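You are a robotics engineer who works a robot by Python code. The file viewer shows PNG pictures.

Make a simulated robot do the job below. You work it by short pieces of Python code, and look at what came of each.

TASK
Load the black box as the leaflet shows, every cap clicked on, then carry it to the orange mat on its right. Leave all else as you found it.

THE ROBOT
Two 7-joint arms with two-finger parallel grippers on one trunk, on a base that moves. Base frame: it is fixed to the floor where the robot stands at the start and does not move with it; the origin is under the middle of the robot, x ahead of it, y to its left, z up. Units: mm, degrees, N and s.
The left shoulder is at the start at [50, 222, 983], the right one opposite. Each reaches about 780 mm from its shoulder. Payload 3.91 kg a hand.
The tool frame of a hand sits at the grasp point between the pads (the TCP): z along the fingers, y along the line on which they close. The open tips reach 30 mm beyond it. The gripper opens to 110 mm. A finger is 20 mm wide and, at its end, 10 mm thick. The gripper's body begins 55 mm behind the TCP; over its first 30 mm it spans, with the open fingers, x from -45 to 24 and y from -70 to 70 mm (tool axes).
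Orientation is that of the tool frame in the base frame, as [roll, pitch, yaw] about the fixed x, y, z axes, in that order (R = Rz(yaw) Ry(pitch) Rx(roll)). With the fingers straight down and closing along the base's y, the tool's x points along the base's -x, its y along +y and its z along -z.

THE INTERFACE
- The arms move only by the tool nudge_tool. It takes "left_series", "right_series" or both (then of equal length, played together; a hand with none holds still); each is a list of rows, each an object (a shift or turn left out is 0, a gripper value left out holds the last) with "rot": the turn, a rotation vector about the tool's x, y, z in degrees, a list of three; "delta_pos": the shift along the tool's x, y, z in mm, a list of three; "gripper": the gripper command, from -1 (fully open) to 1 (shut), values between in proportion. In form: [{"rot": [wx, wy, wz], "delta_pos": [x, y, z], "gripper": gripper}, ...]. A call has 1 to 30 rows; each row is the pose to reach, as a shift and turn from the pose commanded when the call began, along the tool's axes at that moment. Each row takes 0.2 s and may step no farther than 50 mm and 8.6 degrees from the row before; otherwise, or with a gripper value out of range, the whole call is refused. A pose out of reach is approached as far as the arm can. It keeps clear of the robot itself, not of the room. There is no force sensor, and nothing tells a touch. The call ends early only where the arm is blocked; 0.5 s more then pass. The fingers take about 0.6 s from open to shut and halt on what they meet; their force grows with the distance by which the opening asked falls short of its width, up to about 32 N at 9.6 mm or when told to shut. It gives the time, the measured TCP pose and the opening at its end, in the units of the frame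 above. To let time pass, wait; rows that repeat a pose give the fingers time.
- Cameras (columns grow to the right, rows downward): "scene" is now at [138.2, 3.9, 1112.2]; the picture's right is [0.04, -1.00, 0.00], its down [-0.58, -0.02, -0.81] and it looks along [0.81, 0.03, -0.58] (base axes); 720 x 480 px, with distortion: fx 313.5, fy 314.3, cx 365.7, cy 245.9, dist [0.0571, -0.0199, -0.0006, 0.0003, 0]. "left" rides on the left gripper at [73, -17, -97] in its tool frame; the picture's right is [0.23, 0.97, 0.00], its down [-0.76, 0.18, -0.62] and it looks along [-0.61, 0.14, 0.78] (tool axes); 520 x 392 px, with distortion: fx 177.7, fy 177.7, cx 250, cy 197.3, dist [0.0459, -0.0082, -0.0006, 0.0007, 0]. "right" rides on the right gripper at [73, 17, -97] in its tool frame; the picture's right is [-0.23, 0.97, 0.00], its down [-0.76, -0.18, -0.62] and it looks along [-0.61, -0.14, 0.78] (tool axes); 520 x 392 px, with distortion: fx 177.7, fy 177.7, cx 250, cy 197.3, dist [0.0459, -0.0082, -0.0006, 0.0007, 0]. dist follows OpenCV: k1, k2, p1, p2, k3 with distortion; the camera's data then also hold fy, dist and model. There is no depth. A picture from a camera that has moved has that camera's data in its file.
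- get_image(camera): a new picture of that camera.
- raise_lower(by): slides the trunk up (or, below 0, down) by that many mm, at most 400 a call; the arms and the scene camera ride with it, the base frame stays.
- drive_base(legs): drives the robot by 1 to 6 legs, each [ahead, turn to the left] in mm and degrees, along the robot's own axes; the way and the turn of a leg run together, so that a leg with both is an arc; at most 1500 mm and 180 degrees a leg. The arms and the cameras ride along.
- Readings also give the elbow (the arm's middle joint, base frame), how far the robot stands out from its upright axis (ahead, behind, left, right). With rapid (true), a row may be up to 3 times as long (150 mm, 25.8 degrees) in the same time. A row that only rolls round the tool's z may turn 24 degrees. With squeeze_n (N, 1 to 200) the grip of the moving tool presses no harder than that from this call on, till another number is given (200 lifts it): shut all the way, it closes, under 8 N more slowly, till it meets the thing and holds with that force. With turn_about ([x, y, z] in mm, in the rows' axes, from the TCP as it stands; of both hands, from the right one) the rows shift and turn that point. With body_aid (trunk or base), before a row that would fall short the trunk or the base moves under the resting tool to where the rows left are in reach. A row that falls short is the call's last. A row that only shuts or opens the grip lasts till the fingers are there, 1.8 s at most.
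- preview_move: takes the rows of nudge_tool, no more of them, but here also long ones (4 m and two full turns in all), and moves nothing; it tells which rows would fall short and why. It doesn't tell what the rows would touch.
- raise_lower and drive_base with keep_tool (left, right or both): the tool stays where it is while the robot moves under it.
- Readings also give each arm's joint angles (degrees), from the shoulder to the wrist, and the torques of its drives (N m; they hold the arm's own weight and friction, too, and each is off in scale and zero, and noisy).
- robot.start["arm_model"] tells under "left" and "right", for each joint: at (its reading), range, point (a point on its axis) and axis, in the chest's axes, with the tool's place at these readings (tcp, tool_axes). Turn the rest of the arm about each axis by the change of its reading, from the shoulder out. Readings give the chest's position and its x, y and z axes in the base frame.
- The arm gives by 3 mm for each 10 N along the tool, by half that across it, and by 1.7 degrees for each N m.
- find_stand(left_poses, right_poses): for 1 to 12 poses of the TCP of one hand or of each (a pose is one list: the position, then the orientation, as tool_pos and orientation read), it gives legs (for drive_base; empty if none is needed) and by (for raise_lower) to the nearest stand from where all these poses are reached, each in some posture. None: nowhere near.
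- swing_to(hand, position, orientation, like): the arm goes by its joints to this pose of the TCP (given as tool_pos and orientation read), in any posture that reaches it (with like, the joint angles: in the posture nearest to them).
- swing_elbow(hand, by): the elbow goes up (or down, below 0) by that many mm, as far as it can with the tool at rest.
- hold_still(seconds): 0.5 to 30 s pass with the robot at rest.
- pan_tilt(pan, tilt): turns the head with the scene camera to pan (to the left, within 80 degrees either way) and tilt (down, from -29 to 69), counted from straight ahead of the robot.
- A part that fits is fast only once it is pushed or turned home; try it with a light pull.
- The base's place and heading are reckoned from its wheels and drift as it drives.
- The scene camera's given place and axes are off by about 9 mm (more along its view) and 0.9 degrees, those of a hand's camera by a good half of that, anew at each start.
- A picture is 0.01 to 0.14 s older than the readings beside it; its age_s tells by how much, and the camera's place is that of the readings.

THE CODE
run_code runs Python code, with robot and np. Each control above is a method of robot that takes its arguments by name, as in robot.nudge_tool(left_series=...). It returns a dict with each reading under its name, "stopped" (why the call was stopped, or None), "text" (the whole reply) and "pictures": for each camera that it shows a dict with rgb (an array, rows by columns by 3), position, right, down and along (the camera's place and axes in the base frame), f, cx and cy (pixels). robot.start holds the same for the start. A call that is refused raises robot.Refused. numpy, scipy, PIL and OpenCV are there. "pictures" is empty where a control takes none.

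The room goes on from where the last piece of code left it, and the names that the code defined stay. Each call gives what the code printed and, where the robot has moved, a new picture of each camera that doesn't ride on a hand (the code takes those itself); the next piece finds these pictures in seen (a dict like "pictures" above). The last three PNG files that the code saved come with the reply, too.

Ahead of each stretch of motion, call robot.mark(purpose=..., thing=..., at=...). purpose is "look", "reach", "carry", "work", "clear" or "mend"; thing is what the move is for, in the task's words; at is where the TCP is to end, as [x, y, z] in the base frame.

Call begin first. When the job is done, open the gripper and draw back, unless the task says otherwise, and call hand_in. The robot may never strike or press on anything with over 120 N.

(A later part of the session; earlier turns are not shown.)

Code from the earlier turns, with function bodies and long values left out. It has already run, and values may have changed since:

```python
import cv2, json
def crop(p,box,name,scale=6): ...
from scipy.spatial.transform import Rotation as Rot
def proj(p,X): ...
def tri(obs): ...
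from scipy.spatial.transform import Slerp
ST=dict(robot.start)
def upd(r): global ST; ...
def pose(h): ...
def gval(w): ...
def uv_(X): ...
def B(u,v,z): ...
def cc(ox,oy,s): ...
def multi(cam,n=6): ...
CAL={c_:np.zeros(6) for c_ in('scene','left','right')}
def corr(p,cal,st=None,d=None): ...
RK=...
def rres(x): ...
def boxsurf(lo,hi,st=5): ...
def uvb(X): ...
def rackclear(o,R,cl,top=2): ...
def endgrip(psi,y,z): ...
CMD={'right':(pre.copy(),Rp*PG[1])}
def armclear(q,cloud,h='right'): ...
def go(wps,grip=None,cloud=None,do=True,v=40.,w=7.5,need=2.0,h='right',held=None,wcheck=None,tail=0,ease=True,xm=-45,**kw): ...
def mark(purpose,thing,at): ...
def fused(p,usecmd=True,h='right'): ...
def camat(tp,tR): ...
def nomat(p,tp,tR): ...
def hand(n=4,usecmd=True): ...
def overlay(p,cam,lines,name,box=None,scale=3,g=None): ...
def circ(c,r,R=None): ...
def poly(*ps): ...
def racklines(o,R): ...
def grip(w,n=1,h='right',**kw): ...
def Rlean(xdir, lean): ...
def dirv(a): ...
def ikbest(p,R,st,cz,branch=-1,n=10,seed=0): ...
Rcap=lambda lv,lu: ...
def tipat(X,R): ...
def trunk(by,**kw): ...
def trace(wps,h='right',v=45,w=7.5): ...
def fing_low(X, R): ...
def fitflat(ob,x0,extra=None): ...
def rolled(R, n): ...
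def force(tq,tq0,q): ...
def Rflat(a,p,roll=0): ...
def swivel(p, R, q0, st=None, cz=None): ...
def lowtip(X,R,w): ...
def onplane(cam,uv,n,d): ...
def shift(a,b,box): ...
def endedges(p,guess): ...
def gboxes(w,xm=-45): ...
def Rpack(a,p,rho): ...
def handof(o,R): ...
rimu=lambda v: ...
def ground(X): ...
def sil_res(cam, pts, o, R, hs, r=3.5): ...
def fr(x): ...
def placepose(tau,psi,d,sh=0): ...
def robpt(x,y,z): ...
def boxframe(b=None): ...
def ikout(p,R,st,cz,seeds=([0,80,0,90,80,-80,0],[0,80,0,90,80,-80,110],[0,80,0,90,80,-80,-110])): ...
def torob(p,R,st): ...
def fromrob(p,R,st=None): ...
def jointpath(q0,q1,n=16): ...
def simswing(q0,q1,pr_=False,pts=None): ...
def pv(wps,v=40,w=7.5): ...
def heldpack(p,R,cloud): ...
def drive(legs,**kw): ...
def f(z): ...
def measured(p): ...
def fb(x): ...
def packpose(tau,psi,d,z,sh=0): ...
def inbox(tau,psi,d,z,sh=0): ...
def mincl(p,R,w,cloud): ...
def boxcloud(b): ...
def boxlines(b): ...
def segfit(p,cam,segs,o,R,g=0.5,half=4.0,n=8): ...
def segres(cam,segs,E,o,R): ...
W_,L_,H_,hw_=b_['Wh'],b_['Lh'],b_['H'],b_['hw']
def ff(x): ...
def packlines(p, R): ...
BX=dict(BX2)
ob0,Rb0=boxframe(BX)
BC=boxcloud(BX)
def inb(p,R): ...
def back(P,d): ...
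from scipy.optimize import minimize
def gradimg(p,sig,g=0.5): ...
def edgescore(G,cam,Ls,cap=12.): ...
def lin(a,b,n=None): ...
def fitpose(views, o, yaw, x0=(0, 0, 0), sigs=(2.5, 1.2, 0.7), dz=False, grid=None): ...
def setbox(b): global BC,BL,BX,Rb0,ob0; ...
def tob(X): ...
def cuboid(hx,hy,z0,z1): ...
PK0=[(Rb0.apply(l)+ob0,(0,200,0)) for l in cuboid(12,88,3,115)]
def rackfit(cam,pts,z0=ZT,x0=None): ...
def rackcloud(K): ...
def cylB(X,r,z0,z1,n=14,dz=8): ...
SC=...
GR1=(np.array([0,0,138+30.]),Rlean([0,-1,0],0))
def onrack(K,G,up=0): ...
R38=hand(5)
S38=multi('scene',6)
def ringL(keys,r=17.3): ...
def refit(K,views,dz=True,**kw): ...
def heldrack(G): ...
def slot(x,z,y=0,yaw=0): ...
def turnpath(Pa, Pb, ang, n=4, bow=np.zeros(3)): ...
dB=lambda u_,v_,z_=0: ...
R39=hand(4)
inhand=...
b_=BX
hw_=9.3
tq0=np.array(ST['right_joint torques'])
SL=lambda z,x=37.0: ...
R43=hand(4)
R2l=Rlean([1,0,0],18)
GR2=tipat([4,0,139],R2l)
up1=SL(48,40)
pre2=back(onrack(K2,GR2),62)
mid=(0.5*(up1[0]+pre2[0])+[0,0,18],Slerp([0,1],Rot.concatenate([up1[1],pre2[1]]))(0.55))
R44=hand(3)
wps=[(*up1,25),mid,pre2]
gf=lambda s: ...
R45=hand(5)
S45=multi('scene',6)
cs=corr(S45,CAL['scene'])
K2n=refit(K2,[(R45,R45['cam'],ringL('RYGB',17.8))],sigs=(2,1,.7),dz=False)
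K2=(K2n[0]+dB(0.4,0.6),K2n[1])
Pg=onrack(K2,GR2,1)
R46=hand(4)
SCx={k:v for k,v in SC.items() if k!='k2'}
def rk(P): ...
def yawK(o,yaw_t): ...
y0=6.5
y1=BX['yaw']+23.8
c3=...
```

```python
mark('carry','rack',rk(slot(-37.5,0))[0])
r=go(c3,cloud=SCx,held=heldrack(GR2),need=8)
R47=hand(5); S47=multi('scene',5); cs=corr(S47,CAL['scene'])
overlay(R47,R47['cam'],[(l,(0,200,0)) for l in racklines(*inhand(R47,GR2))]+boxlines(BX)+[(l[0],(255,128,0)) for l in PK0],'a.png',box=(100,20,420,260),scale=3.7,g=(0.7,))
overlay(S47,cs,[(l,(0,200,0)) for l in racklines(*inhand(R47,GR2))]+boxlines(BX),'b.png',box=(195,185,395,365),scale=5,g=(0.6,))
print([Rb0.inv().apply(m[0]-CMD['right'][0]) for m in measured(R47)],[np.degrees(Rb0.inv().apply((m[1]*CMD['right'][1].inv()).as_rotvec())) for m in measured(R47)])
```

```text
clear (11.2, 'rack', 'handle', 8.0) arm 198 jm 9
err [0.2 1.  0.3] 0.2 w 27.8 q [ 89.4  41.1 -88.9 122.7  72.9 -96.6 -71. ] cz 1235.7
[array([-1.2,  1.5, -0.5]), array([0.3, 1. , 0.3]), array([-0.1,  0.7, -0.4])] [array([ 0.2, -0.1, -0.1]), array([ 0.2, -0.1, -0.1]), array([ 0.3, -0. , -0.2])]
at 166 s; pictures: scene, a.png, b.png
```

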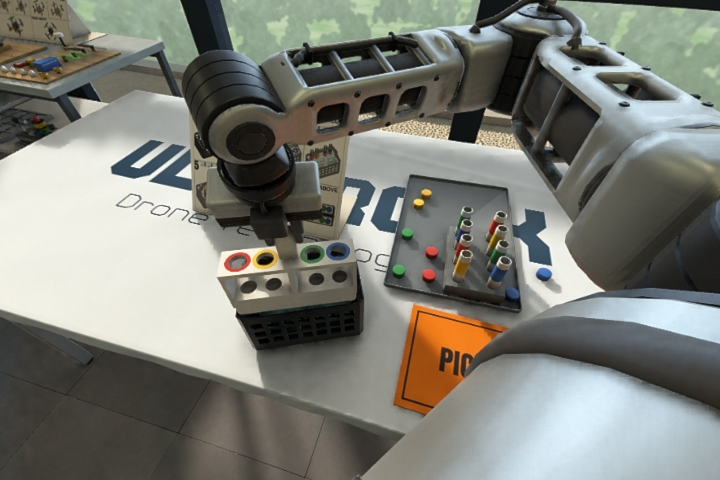

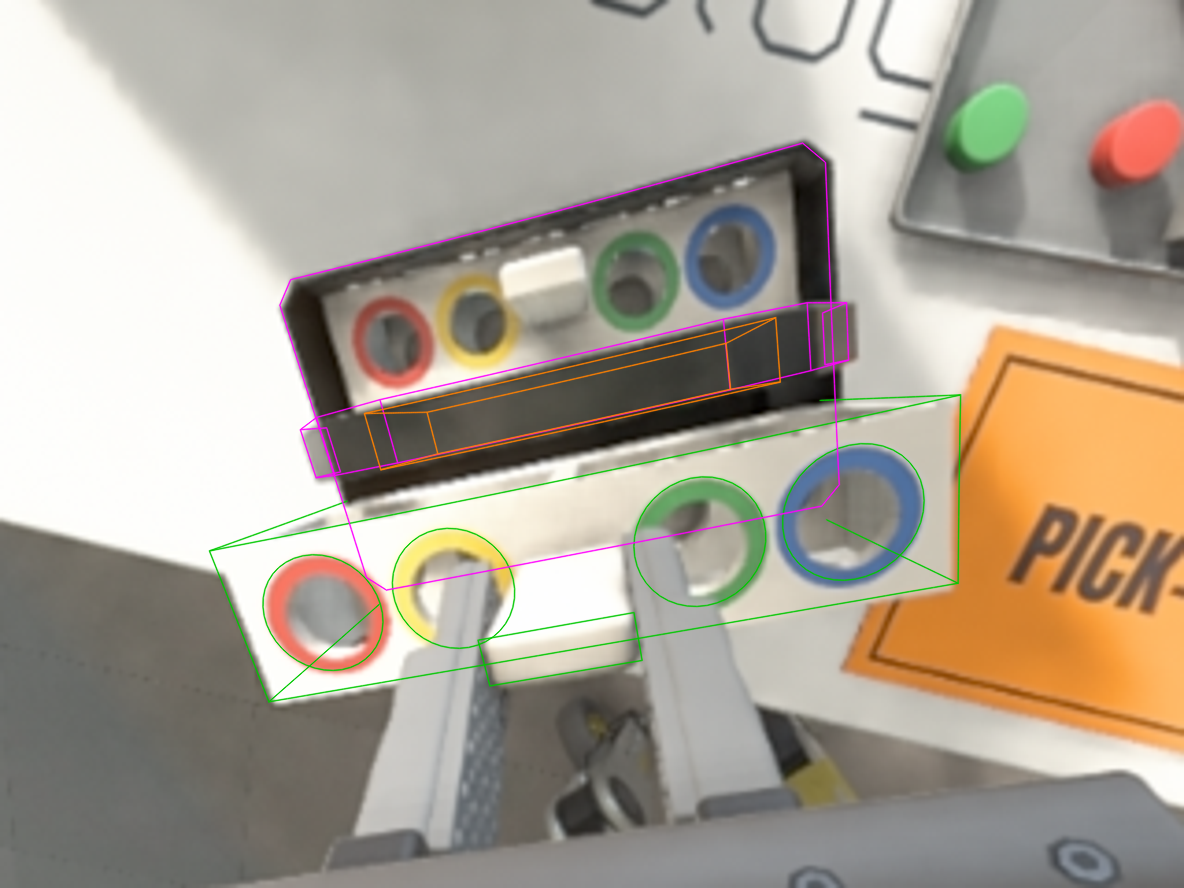

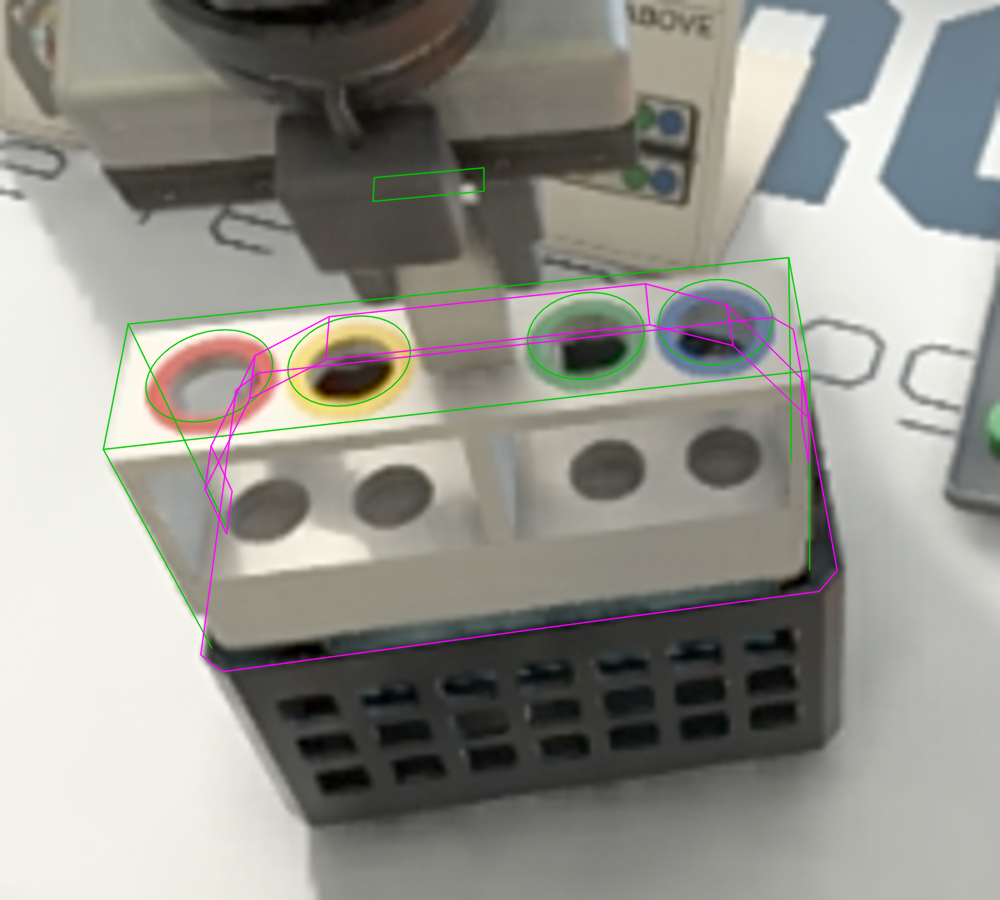

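```python
Lh_=[lin((W_,-90,H_),(W_,90,H_)),lin((20,L_,H_),(55,L_,H_)),lin((20,-L_,H_),(55,-L_,H_)),lin((hw_,-60,b_['h1']-3),(hw_,60,b_['h1']-3)),lin((-8,b_['a2'],b_['h2']),(8,b_['a2'],b_['h2'])),lin((-8,-b_['a2'],b_['h2']),(8,-b_['a2'],b_['h2']))]
x,sc=fitpose([(R47,R47['cam'],Lh_)],ob0,BX['yaw'],sigs=(1.2,.7)); print(Rb0.inv().apply([x[0],x[1],0]),x[2],sc)
Kh=inhand(R47,GR2); 
x2,sc=fitpose([(R47,R47['cam'],ringL('RB',17.8)+[l[:14] for l in ringL('YG',17.8)]+[l[-8:] for l in ringL('YG',17.8)])],Kh[0],Kh[1].as_euler('xyz',degrees=True)[2],sigs=(1.2,.7),dz=True); print(Rb0.inv().apply([x2[0],x2[1],x2[3]]),x2[2],sc,Kh[1].as_euler('xyz',degrees=True))
K1b=refit(slot(37.5,0),[(R47,R47['cam'],ringL('RGB',17.8))],sigs=(1.5,.7),dz=False); print(tob(K1b[0]))
K1c=refit(slot(37.5,0),[(R47,R47['cam'],ringL('RGB',17.8))],sigs=(1.5,.7),dz=True); print(tob(K1c[0]))
```

```text
[-0.5 -1.6  0. ] 0.3544308640385358 2.5349746828098723
[-1.8  0.  -3. ] -0.011578291138434133 2.2497102200918686 [ 0.1 -0.   3.9]
d [-0.5 -2.1  0.4] sc 2.09 [555.6 586.9 753.9] 28.15
[36.8 -2.1  3. ]
d [-0.1 -2.2  0.4 -2.8] sc 2.13 [556.  587.  751.1] 28.17
[37.2 -2.2  0.2]
at 166 s; pictures: none, as the robot has not moved
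```

```python
BXn=dict(BX); d_=Rb0.apply([-0.5,-1.2,0]); BXn['x']+=d_[0]; BXn['y']+=d_[1]; BXn['yaw']+=0.35; setbox(BXn)
PK0=[(Rb0.apply(l)+ob0,(0,200,0)) for l in cuboid(12,88,3,115)]; SC.update(BC); SC['pack']=np.vstack([l[0] for l in PK0]); SC['k1']=rackcloud(slot(37.3,0,-0.7)); SCx={k:v for k,v in SC.items() if k!='k2'}
tq0=np.array(ST['right_joint torques'])
SL=lambda z,x=-36.8:rk(slot(x,z,-0.8))
r=go([(*SL(126),9),(*SL(98),9)],cloud=SCx,held=heldrack(GR2),need=0.3)
print(force(ST['right_joint torques'],tq0,ST['right_joint angles']))
R48=hand(4); print([Rb0.inv().apply(m[0]-CMD['right'][0]) for m in measured(R48)])
S48=multi('scene',4); cs=corr(S48,CAL['scene'])
overlay(R48,R48['cam'],[(l,(0,200,0)) for l in racklines(*inhand(R48,GR2))]+boxlines(BX),'a.png',box=(100,20,420,260),scale=3,g=(0.7,))
overlay(S48,cs,boxlines(BX),'b.png',box=(195,205,395,365),scale=5,g=(0.6,))
```

```text
{'x': 707.9, 'y': 311.1, 'z': 750.9, 'yaw': 4.3}
clear (0.4, 'rack', 'rim', 1.43) arm 204 jm 21
err [ 0.2 -0.6 -0.3] 0.5 w 27.8 q [ 85.1  42.2 -92.1 121.8  66.7 -92.6 -72.2] cz 1235.7
[ 1.4 -0.8  0.9]
[array([-0.6,  0.8, -0.5]), array([ 0.1, -0.6, -0.3]), array([ 0.6, -0.6, -0.5])]
at 167 s; pictures: scene, a.png, b.png
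```

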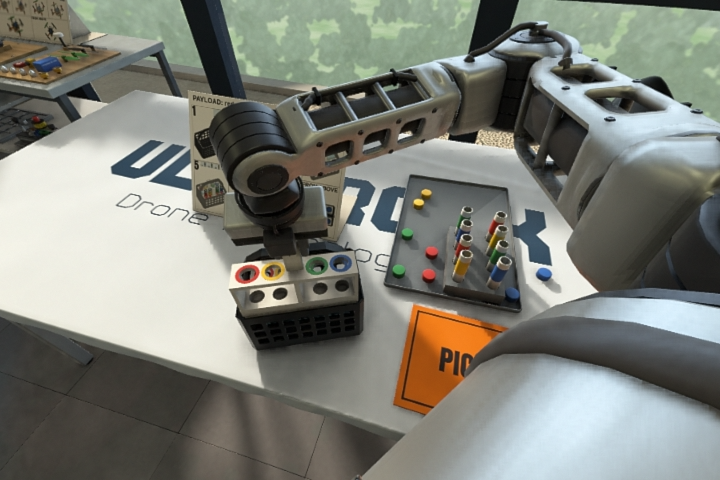

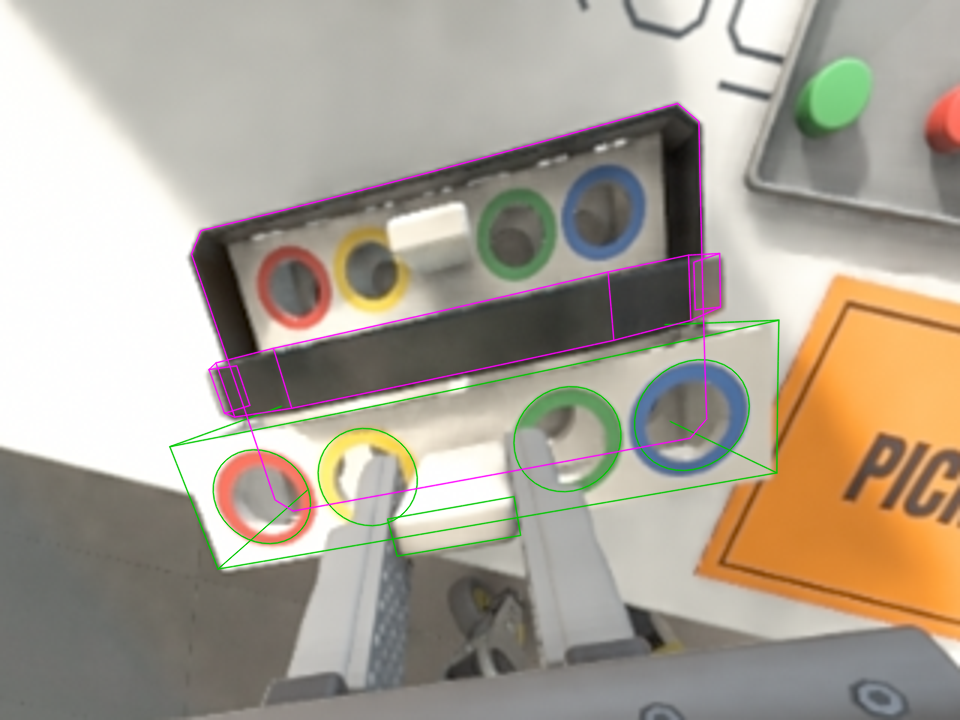

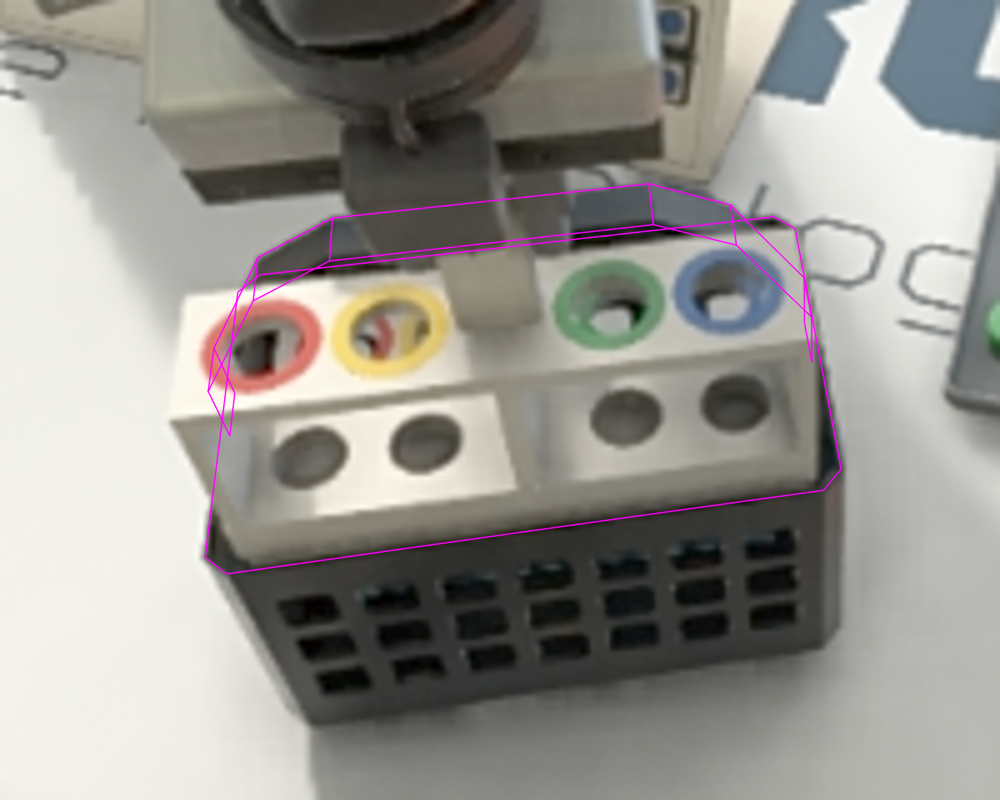

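```python
r=go([(*SL(15),20),(*SL(-0.5),7)],cloud=SCx,need=1)
print(force(ST['right_joint torques'],tq0,ST['right_joint angles']))
R49=hand(3); e_=np.mean([Rb0.inv().apply(m[0]-CMD['right'][0]) for m in measured(R49)],0); print(e_)
if e_[2]<2.5:
    mark('clear','rack',SL(50)[0]); grip(44)
R50=hand(5); S50=multi('scene',4)
overlay(R49,R49['cam'],[(l,(0,200,0)) for l in racklines(*inhand(R49,GR2))]+boxlines(BX),'a.png',box=(60,0,460,260),scale=2.5,g=(0.7,))
overlay(R50,R50['cam'],[(l,(0,200,0)) for l in racklines(*inhand(R50,GR2))]+boxlines(BX),'b.png',box=(60,0,460,260),scale=2.5,g=(0.7,))
```

```text
clear (14.0, 'tip+', 'handle', 0.44) arm 116 jm 23
err [-0.6  1.  -0.5] 0.3 w 27.8 q [  75.5   39.7 -100.6  115.9   53.4  -83.2  -69.8] cz 1234.3
[1.3 2.3 1. ]
[-1.4  0.5 -0.7]
width 43.7
at 170 s; pictures: scene, a.png, b.png
```

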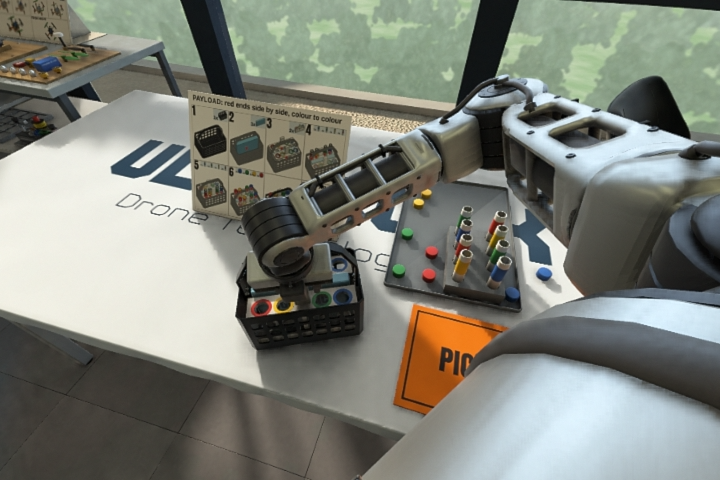

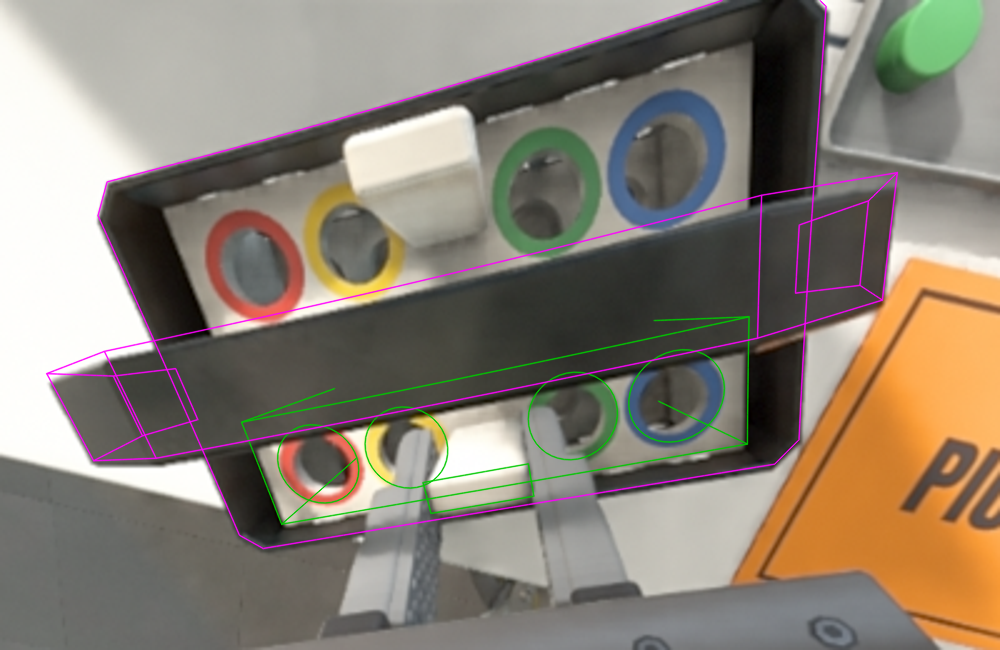

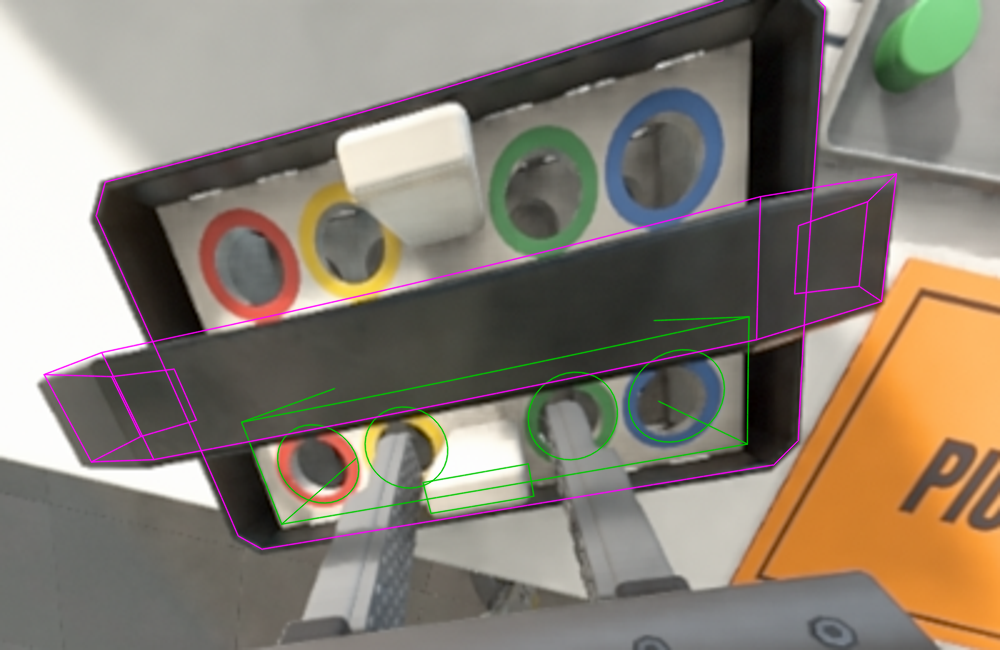

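```python
def ringfit(views,X0,r0=17.8,fixz=None,sigs=(1.5,.7)):
    x=np.r_[X0,r0].astype(float); an=np.linspace(0,2*np.pi,48)
    for sg in sigs:
        Gs=[gradimg(v[0],sg,0.8) for v in views]
        def cost(x):
            c=np.c_[x[0]+x[3]*np.cos(an),x[1]+x[3]*np.sin(an),0*an+(fixz or x[2])]
            return -sum(edgescore(G,v[1],[c]) for G,v in zip(Gs,views))
        x=minimize(cost,x,method='Nelder-Mead',options=dict(initial_simplex=np.vstack([x,x+np.eye(4)*sg*.7]),xatol=.02,fatol=1e-5)).x
    if fixz: x[2]=fixz
    return x
Kf=slot(37.3,0,-0.7)
for k in 'RGB':
    X0=Kf[0]+Kf[1].apply(RK[k])
    x=ringfit([(R50,R50['cam']),(R48,R48['cam']),(R47,R47['cam'])]+([(R43,R43['cam'])] if k!='R' else []),X0); print(k,tob(x[:3]),x[3])
    for nm,p in(('47',R47),('48',R48),('50',R50),('43',R43)):
        if nm=='43' and k=='R': continue
        x=ringfit([(p,p['cam'])],X0,fixz=ob0[2]+107); print('   ',nm,tob(x[:3]),round(x[3],1))
    if k!='R':
        x=ringfit([(R43,R43['cam'])],X0,r0=12.7,fixz=ob0[2]+107); print('    inner',tob(x[:3]),round(x[3],1))
crop(R39,(125,140,235,255),'a.png',9)
```

```text
R [ 36.7  70.2 109.2] 17.540722525304442
    47 [ 37.4  70.5 107. ] 17.6
    48 [ 36.9  70.9 107. ] 17.5
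    50 [ 37.1  71.2 107. ] 17.8
G [ 37.4 -33.7 108.8] 17.593475437445857
    47 [ 37.6 -34.8 107. ] 17.8
    48 [ 36.8 -34.3 107. ] 17.8
    50 [ 37.1 -33.7 107. ] 17.8
    43 [ 38.9 -32.7 107. ] 18.0
    inner [ 38.8 -32.4 107. ] 13.0
B [ 37.6 -71.4 107.2] 17.627056734068624
    47 [ 37.4 -73.  107. ] 17.7
    48 [ 36.8 -72.2 107. ] 17.7
    50 [ 37.  -71.4 107. ] 17.8
    43 [ 38.8 -70.7 107. ] 18.1
    inner [ 38.3 -70.9 107. ] 12.0
at 170 s; pictures: a.png
```

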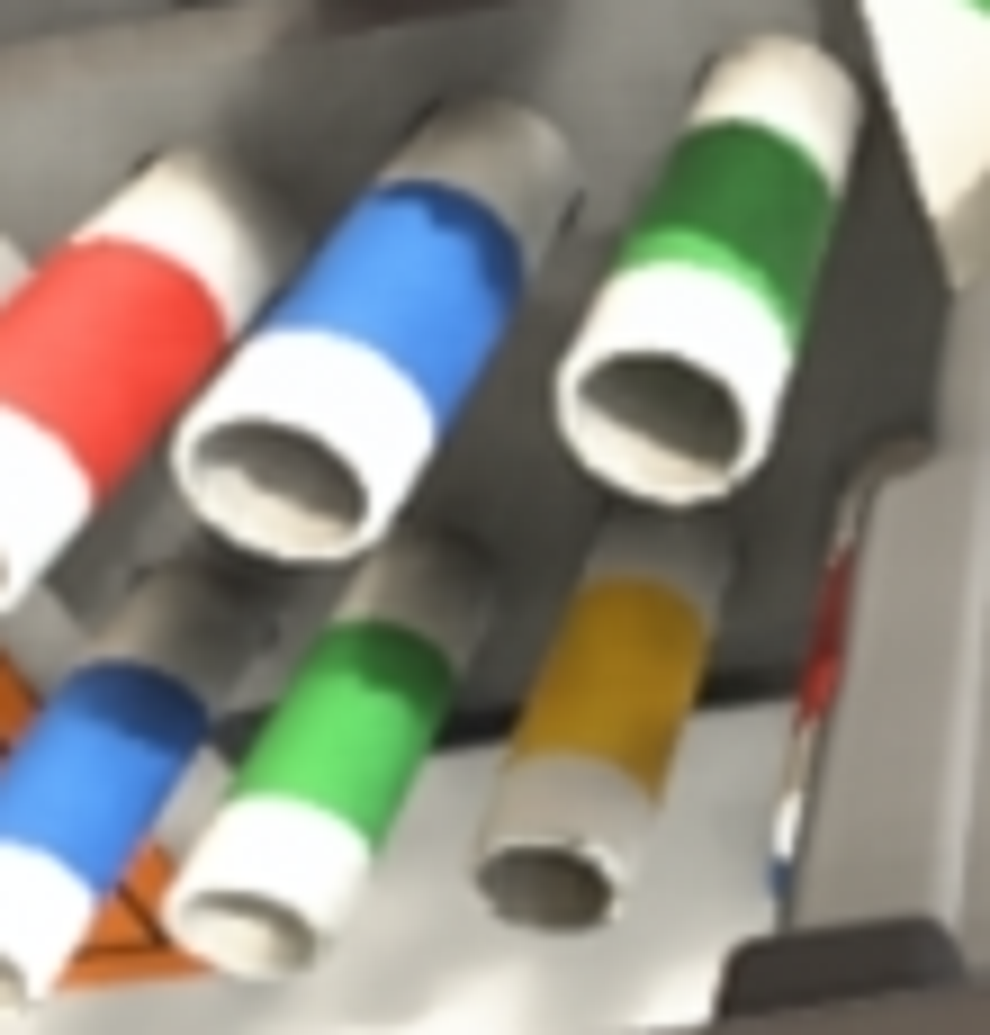

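```python
cs47=corr(S47,CAL['scene']); cs38=corr(S38,CAL['scene'])
f1=cc(380,160,6); f2=cc(90,0,3.5); f3=cc(125,140,9); f4=cc(60,20,3)
obs={'G1':[(cs38,f1(526,296)),(R38['cam'],f2(423,560)),(R39['cam'],f3(660,418)),(R45['cam'],f4(553,640))],'B1':[(cs38,f1(523,380)),(R38['cam'],f2(305,580)),(R39['cam'],f3(281,479))],'Y2':[(cs38,f1(735,412)),(R39['cam'],f3(547,884))],'G2':[(cs38,f1(744,503)),(R39['cam'],f3(244,930)),(R38['cam'],f2(283,740))]}
for k,o in obs.items():
    X,e=tri(o); print(k,uv_(X),np.round(e,1))
X=tri(obs['G1'])[0]
overlay(R39,R39['cam'],[circ(B(839.3,298.9,z_),11.7) for z_ in(864,846,808,787)]+[circ(B(792,294.8,z_),11.7) for z_ in(864,846,808,787)],'a.png',box=(125,130,235,255),scale=8,g=(1.3,))
overlay(R45,R45['cam'],[circ(B(839.3,298.9,z_),11.7) for z_ in(864,846,808,787)]+[circ(B(846.8,224,z_),11.7) for z_ in(864,846,808,787)],'b.png',box=(220,185,320,255),scale=10,g=(1.3,))
```

```text
G1 [839.7 299.3 864.1] [0.1 1.  0.8 1.8]
B1 [792.1 294.7 863.4] [0.3 0.3 0. ]
Y2 [799.2 220.5 864.3] [0.1 0.1]
G2 [752.9 215.9 864.3] [0.3 0.8 0.8]
at 170 s; pictures: a.png, b.png
```

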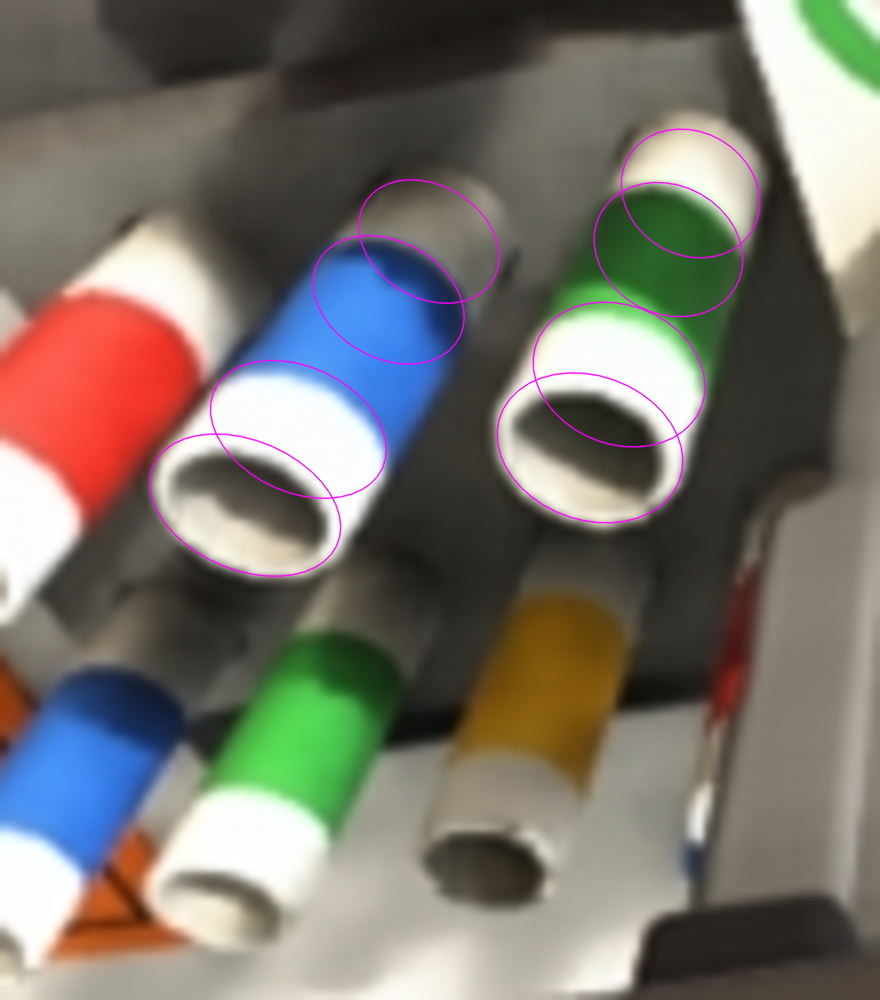

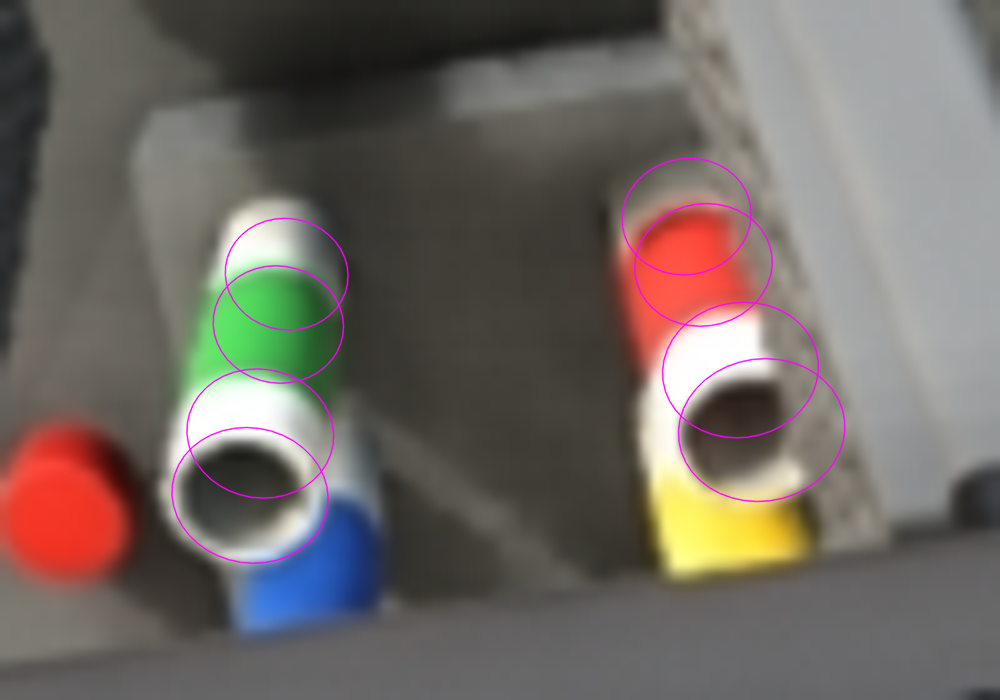

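```python
TU=dict(Y1=(698.7,285.4),R1=(746.3,290.9),B1=(792.1,294.8),G1=(839.5,299.2),B2=(706.6,211.4),G2=(753.2,215.9),Y2=(799.5,220.5),R2=(846.6,224.8))
for k,v in TU.items(): SC[k]=cylB(B(*v,0),12,787,864,n=20)
SC['k2']=rackcloud(slot(-38,0,-0.8))
SC['block']=uvb(boxsurf((672,180,754),(872,322,787),8))
RP=Rlean(dirv(275.5),0); OV=12.
def tubepose(k,up=0): return tipat(B(*TU[k],864-OV+up),RP)
def arc(Pa,Pb,ts=(0.33,0.66),lift=0,rt=None):
    sl=Slerp([0,1],Rot.concatenate([Pa[1],Pb[1]])); return [(Pa[0]*(1-t)+Pb[0]*t+[0,0,4*t*(1-t)*lift],sl(t)) for t in ts]
def closeon(w,n):
    r=upd(robot.nudge_tool(right_series=[{'gripper':1.0}],squeeze_n=n)); print('width',ST['right_width'],pose('right')[0]-CMD['right'][0]); return r
P0=CMD['right']; u1=back(P0,78); pre=tubepose('R1',45)
wps=[(*back(P0,25),20),u1]+arc(u1,pre,lift=35)+[pre,(*tubepose('R1',16),25),(*tubepose('R1'),12)]
gf=lambda s:44 if s<2.5 else 37
mark('reach','red tube',tubepose('R1')[0])
r=go(wps,grip=gf,cloud=SC,v=45,w=8.2,need=3)
if r:
    R51=hand(4); overlay(R51,R51['cam'],[circ(B(*TU['R1'],z_),12) for z_ in(864,848,808,787)],'a.png',box=(170,90,350,270),scale=5.5,g=(1.2,))
    print([uv_(m[0]-CMD['right'][0]) for m in measured(R51)])
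```

```text
clear (5.5, 'tip-', 'B1', 6.25) arm 125 jm 16
err [ 0.5  1.3 -2.1] 0.3 w 36.6 q [ 60.9  85.2 -91.6  89.6  87.7 -59.  -34.4] cz 1241.1
[array([ 0.3,  1.3, -2.1]), array([-0.1,  1.4, -2.1]), array([-0.6,  1.6, -0.6])]
at 174 s; pictures: scene, a.png
```

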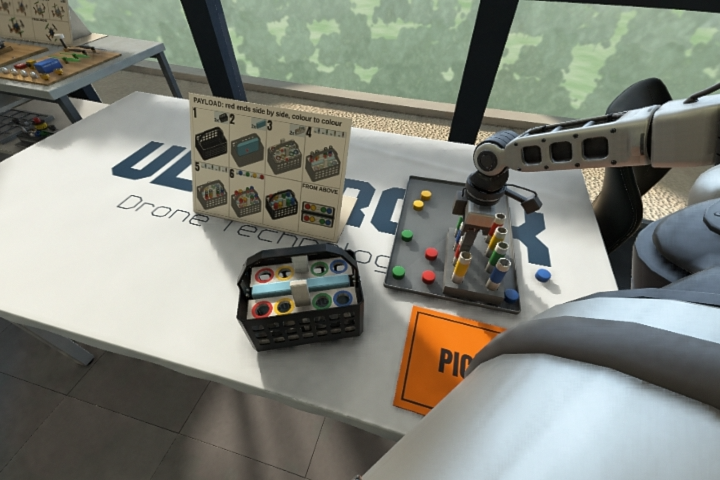

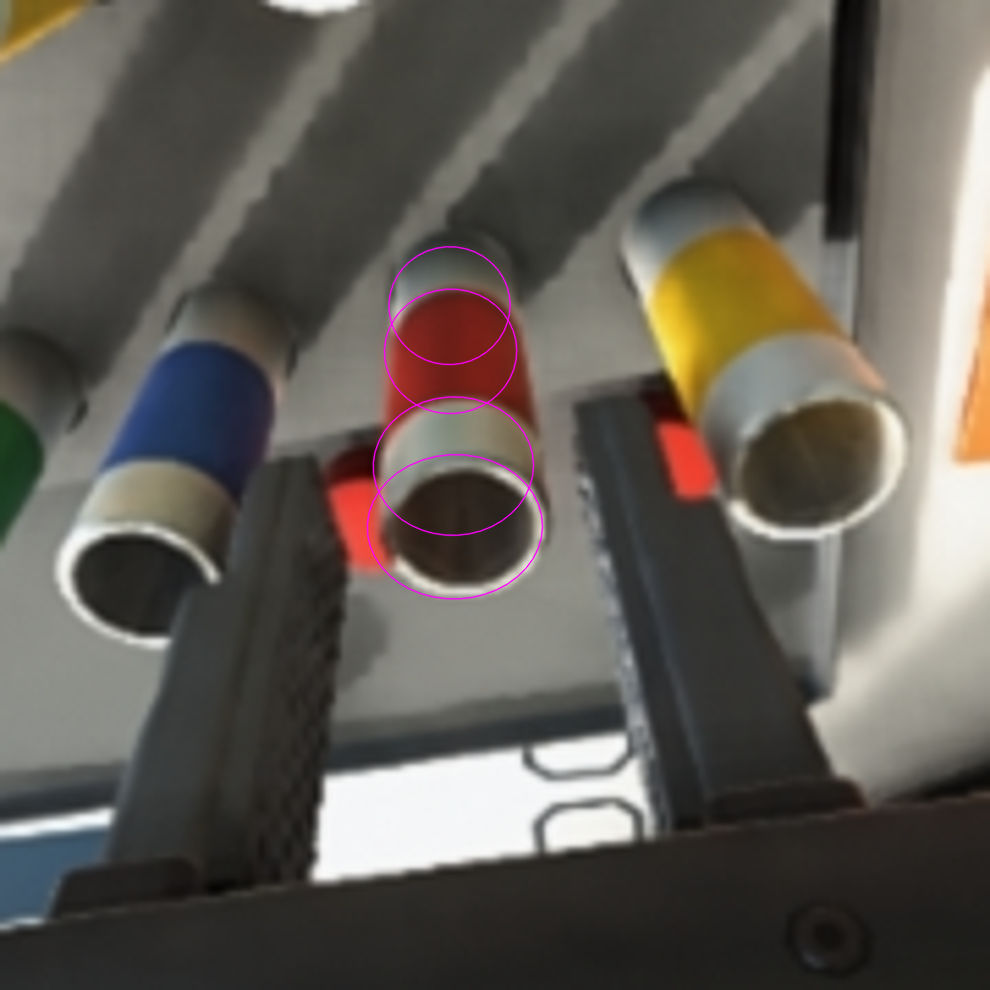

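```python
TL=110.
def heldtube(p,R,cloud):
    o=[]
    for n,X in cloud.items():
        Xl=R.inv().apply(X-p); dr=np.hypot(Xl[:,0],Xl[:,1])-12; dz=np.maximum(30-OV-Xl[:,2],Xl[:,2]-(30-OV+TL))
        o.append((round(float((np.hypot(np.maximum(dr,0),np.maximum(dz,0))+np.minimum(np.maximum(dr,dz),0)).min()),1),'tube',n))
    return min(o)
HY=dict(R=71.0,Y=33.2,G=-34.0,B=-72.0)
def RBx(): return Rb0*Rlean([0,-1,0],0)
def overhole(x,y,zb): return tipat(ob0+Rb0.apply([x,y,zb+TL-OV]),RBx())   # zb: height of the tube's foot over the table
def tubecarry(k,x,y,zb=121,apex=195,via=None):
    l1=tubepose(k,48); hv=overhole(x,y,zb); a1=overhole(x+(6 if x>0 else -6),y-30,apex-8); a0=overhole(x+(16 if x>0 else -8),min(y-90,-60),apex)
    sl=Slerp([0,1],Rot.concatenate([l1[1],hv[1]])); m=l1[0]*.62+a0[0]*.38; m[2]=l1[0][2]+0.68*(a0[0][2]-l1[0][2])
    return [(*tubepose(k,12),12),(*l1,25),(m,sl(.5)),a0,a1,(*overhole(x,y,zb+25),35),(*hv,18)]
closeon(24,12)
del SC['R1']; SCt={k:v for k,v in SC.items() if k!='block'}
mark('carry','red tube',overhole(38,HY['R'],40)[0])
r=go(tubecarry('R1',38,HY['R']),cloud=SCt,held=heldtube,v=45,need=3)
R52=hand(6); S52=multi('scene',8); cs=corr(S52,CAL['scene'])
def tubelines(p,L=None,ov=None):
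    L=L or TL; ov=ov or OV; return [(p['T'][1].apply(circ([0,0,30-ov+z_],12))+p['T'][0],(0,220,0)) for z_ in(0,16,56,L)]
HL=lambda x,keys='RYGB':[circ(ob0+Rb0.apply([x,HY[k],107.5]),r_) for k in keys for r_ in(12.7,17.7)]
overlay(R52,R52['cam'],tubelines(R52)+HL(38),'a.png',box=(190,70,330,230),scale=7,g=(0.8,))
overlay(S52,cs,tubelines(S52 if False else R52)+HL(38),'b.png',box=(225,185,345,295),scale=9,g=(0.7,))
print([Rb0.inv().apply(m[0]-CMD['right'][0]) for m in measured(R52)])
```

```text
width 23.7 [ 0.8  0.4 -1.1]
clear (11.9, 'tube', 'rim', 7.0) arm 162 jm 19
err [-1.4  0.5 -0.9] 0.2 w 23.4 q [ 81.8  28.3 -86.8  80.9  83.  -88.   -9.3] cz 1237.6
[array([-1. , -1.4,  0.8]), array([-1.4,  0.6, -0.9]), array([-0.3, -0.3, -1.6])]
at 180 s; pictures: scene, a.png, b.png
```

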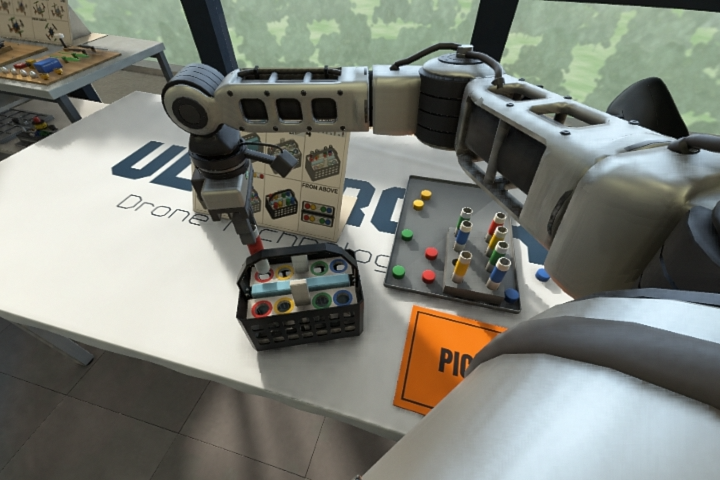

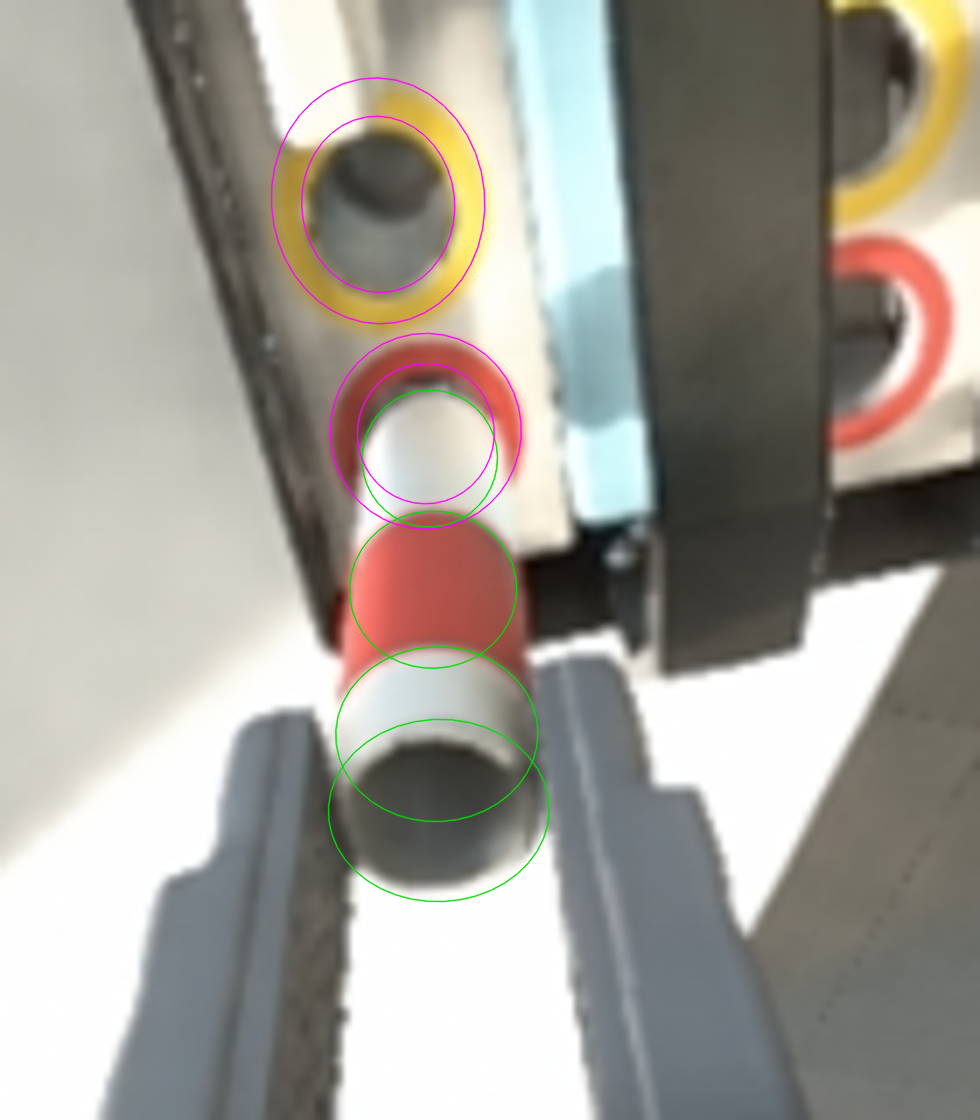

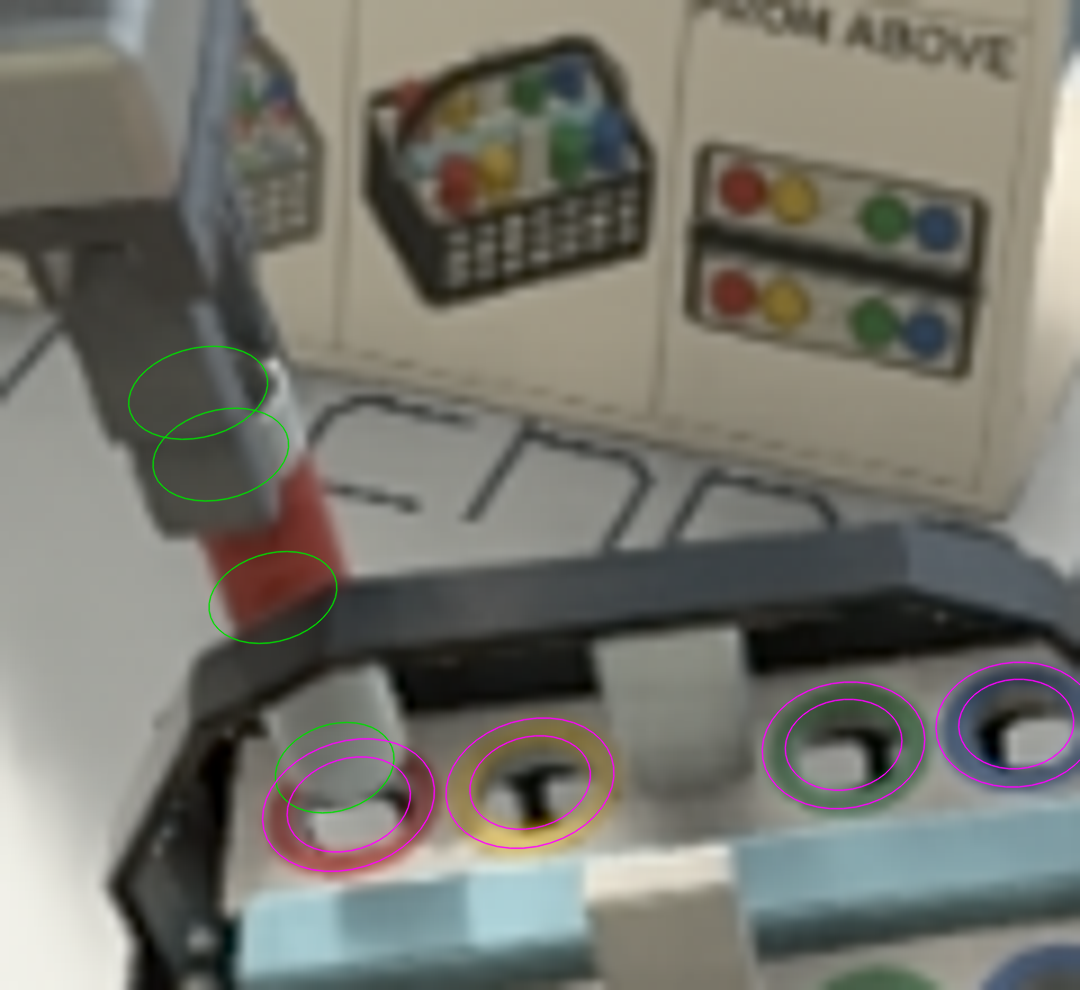

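```python
def arcpts(c,r,a0,a1,n=20): an=np.radians(np.linspace(a0,a1,n)); return np.c_[c[0]+r*np.cos(an),c[1]+r*np.sin(an),0*an+c[2]]
def tubefit(p):
    cam=p['cam']; T=p['T']
    def model(x):
        ax=lambda z_:np.array([x[0]+(x[1]-x[0])*z_/109,x[2]+(x[3]-x[2])*z_/109,17+z_])
        Ls=[arcpts(ax(z_),12,-75,50) for z_ in(16,56,109)]+[arcpts(ax(0),10,-80,60),arcpts(ax(0),11.8,140,210)]
        Ls+=[lin(ax(22)+12*np.array([np.cos(a),np.sin(a),0]),ax(102)+12*np.array([np.cos(a),np.sin(a),0]),20) for a in np.radians([13+81,13-81])]
        Ls[:4]=[arcpts(ax(z_),r_,-50,75) for z_,r_ in((16,12),(56,12),(109,12),(0,10))]
        return [T[1].apply(l)+T[0] for l in Ls]
    x=np.zeros(4)
    for sg in(1.3,.7):
        G=gradimg(p,sg,0.8); x=minimize(lambda x:-edgescore(G,cam,model(x))+0.002*(x[2]**2+x[3]**2),x,method='Nelder-Mead',options=dict(initial_simplex=np.vstack([x,x+np.eye(4)*sg*.8]),xatol=.03,fatol=1e-5)).x
    return x,model(x)
def holefit(p,X,key,others,hide):
    cam=p['cam']; hull=cv2.convexHull(proj(cam,np.vstack(hide)).astype(np.float32)); Ls=[]
    for k in [key]+list(others):
        for r_ in((17.7,12.7) if k!='Y' else (17.7,12.7)):
            c=arcpts([X,HY[k],107.5],r_,0,360,60); q=proj(cam,Rb0.apply(c)+ob0); m=np.array([cv2.pointPolygonTest(hull,(float(a),float(b)),True)<-2 for a,b in q])
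            for idx in np.split(np.arange(60),np.where(np.diff(m.astype(int))!=0)[0]+1):
                if m[idx[0]] and len(idx)>3: Ls.append(c[idx])
    x=np.zeros(2)
    for sg in(1.5,.7):
        G=gradimg(p,sg,0.8); x=minimize(lambda x:-edgescore(G,cam,[Rb0.apply(l+[x[0],x[1],0])+ob0 for l in Ls]),x,method='Nelder-Mead',options=dict(initial_simplex=np.vstack([x,x+np.eye(2)*sg]),xatol=.03,fatol=1e-5)).x
    return x,[Rb0.apply(l+[x[0],x[1],0])+ob0 for l in Ls]
def aim(p,X,key,others='',name='a.png',scale=6):
    xt,Lt=tubefit(p); hide=[p['T'][1].apply(circ([0,0,z_],12.5))+p['T'][0] for z_ in(17,126)]; xh,Lh=holefit(p,X,key,others,hide)
    foot=tob(p['T'][0]+p['T'][1].apply([xt[1],xt[3],126])); top=tob(p['T'][0]+p['T'][1].apply([xt[0],xt[2],17])); hole=np.array([X+xh[0],HY[key]+xh[1]])
    d=hole-foot[:2]; print('tube in hand',np.round(xt,1),'hole',np.round(hole,1),'foot',foot,'top',top,'shift',np.round(d,1))
    overlay(p,p['cam'],[(l,(0,220,0)) for l in Lt]+Lh,name,box=(190,70,330,230),scale=scale,g=(0.8,)); return d,hole,foot,top
d,hole,foot,top=aim(R52,38,'R','Y')
```

```text
tube in hand [ 1.4 -0.  -0.7  0.9] hole [37.7 72.5] foot [ 36.4  71.  123. ] top [ 38.1  69.5 232. ] shift [1.2 1.5]
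at 180 s; pictures: a.png
```

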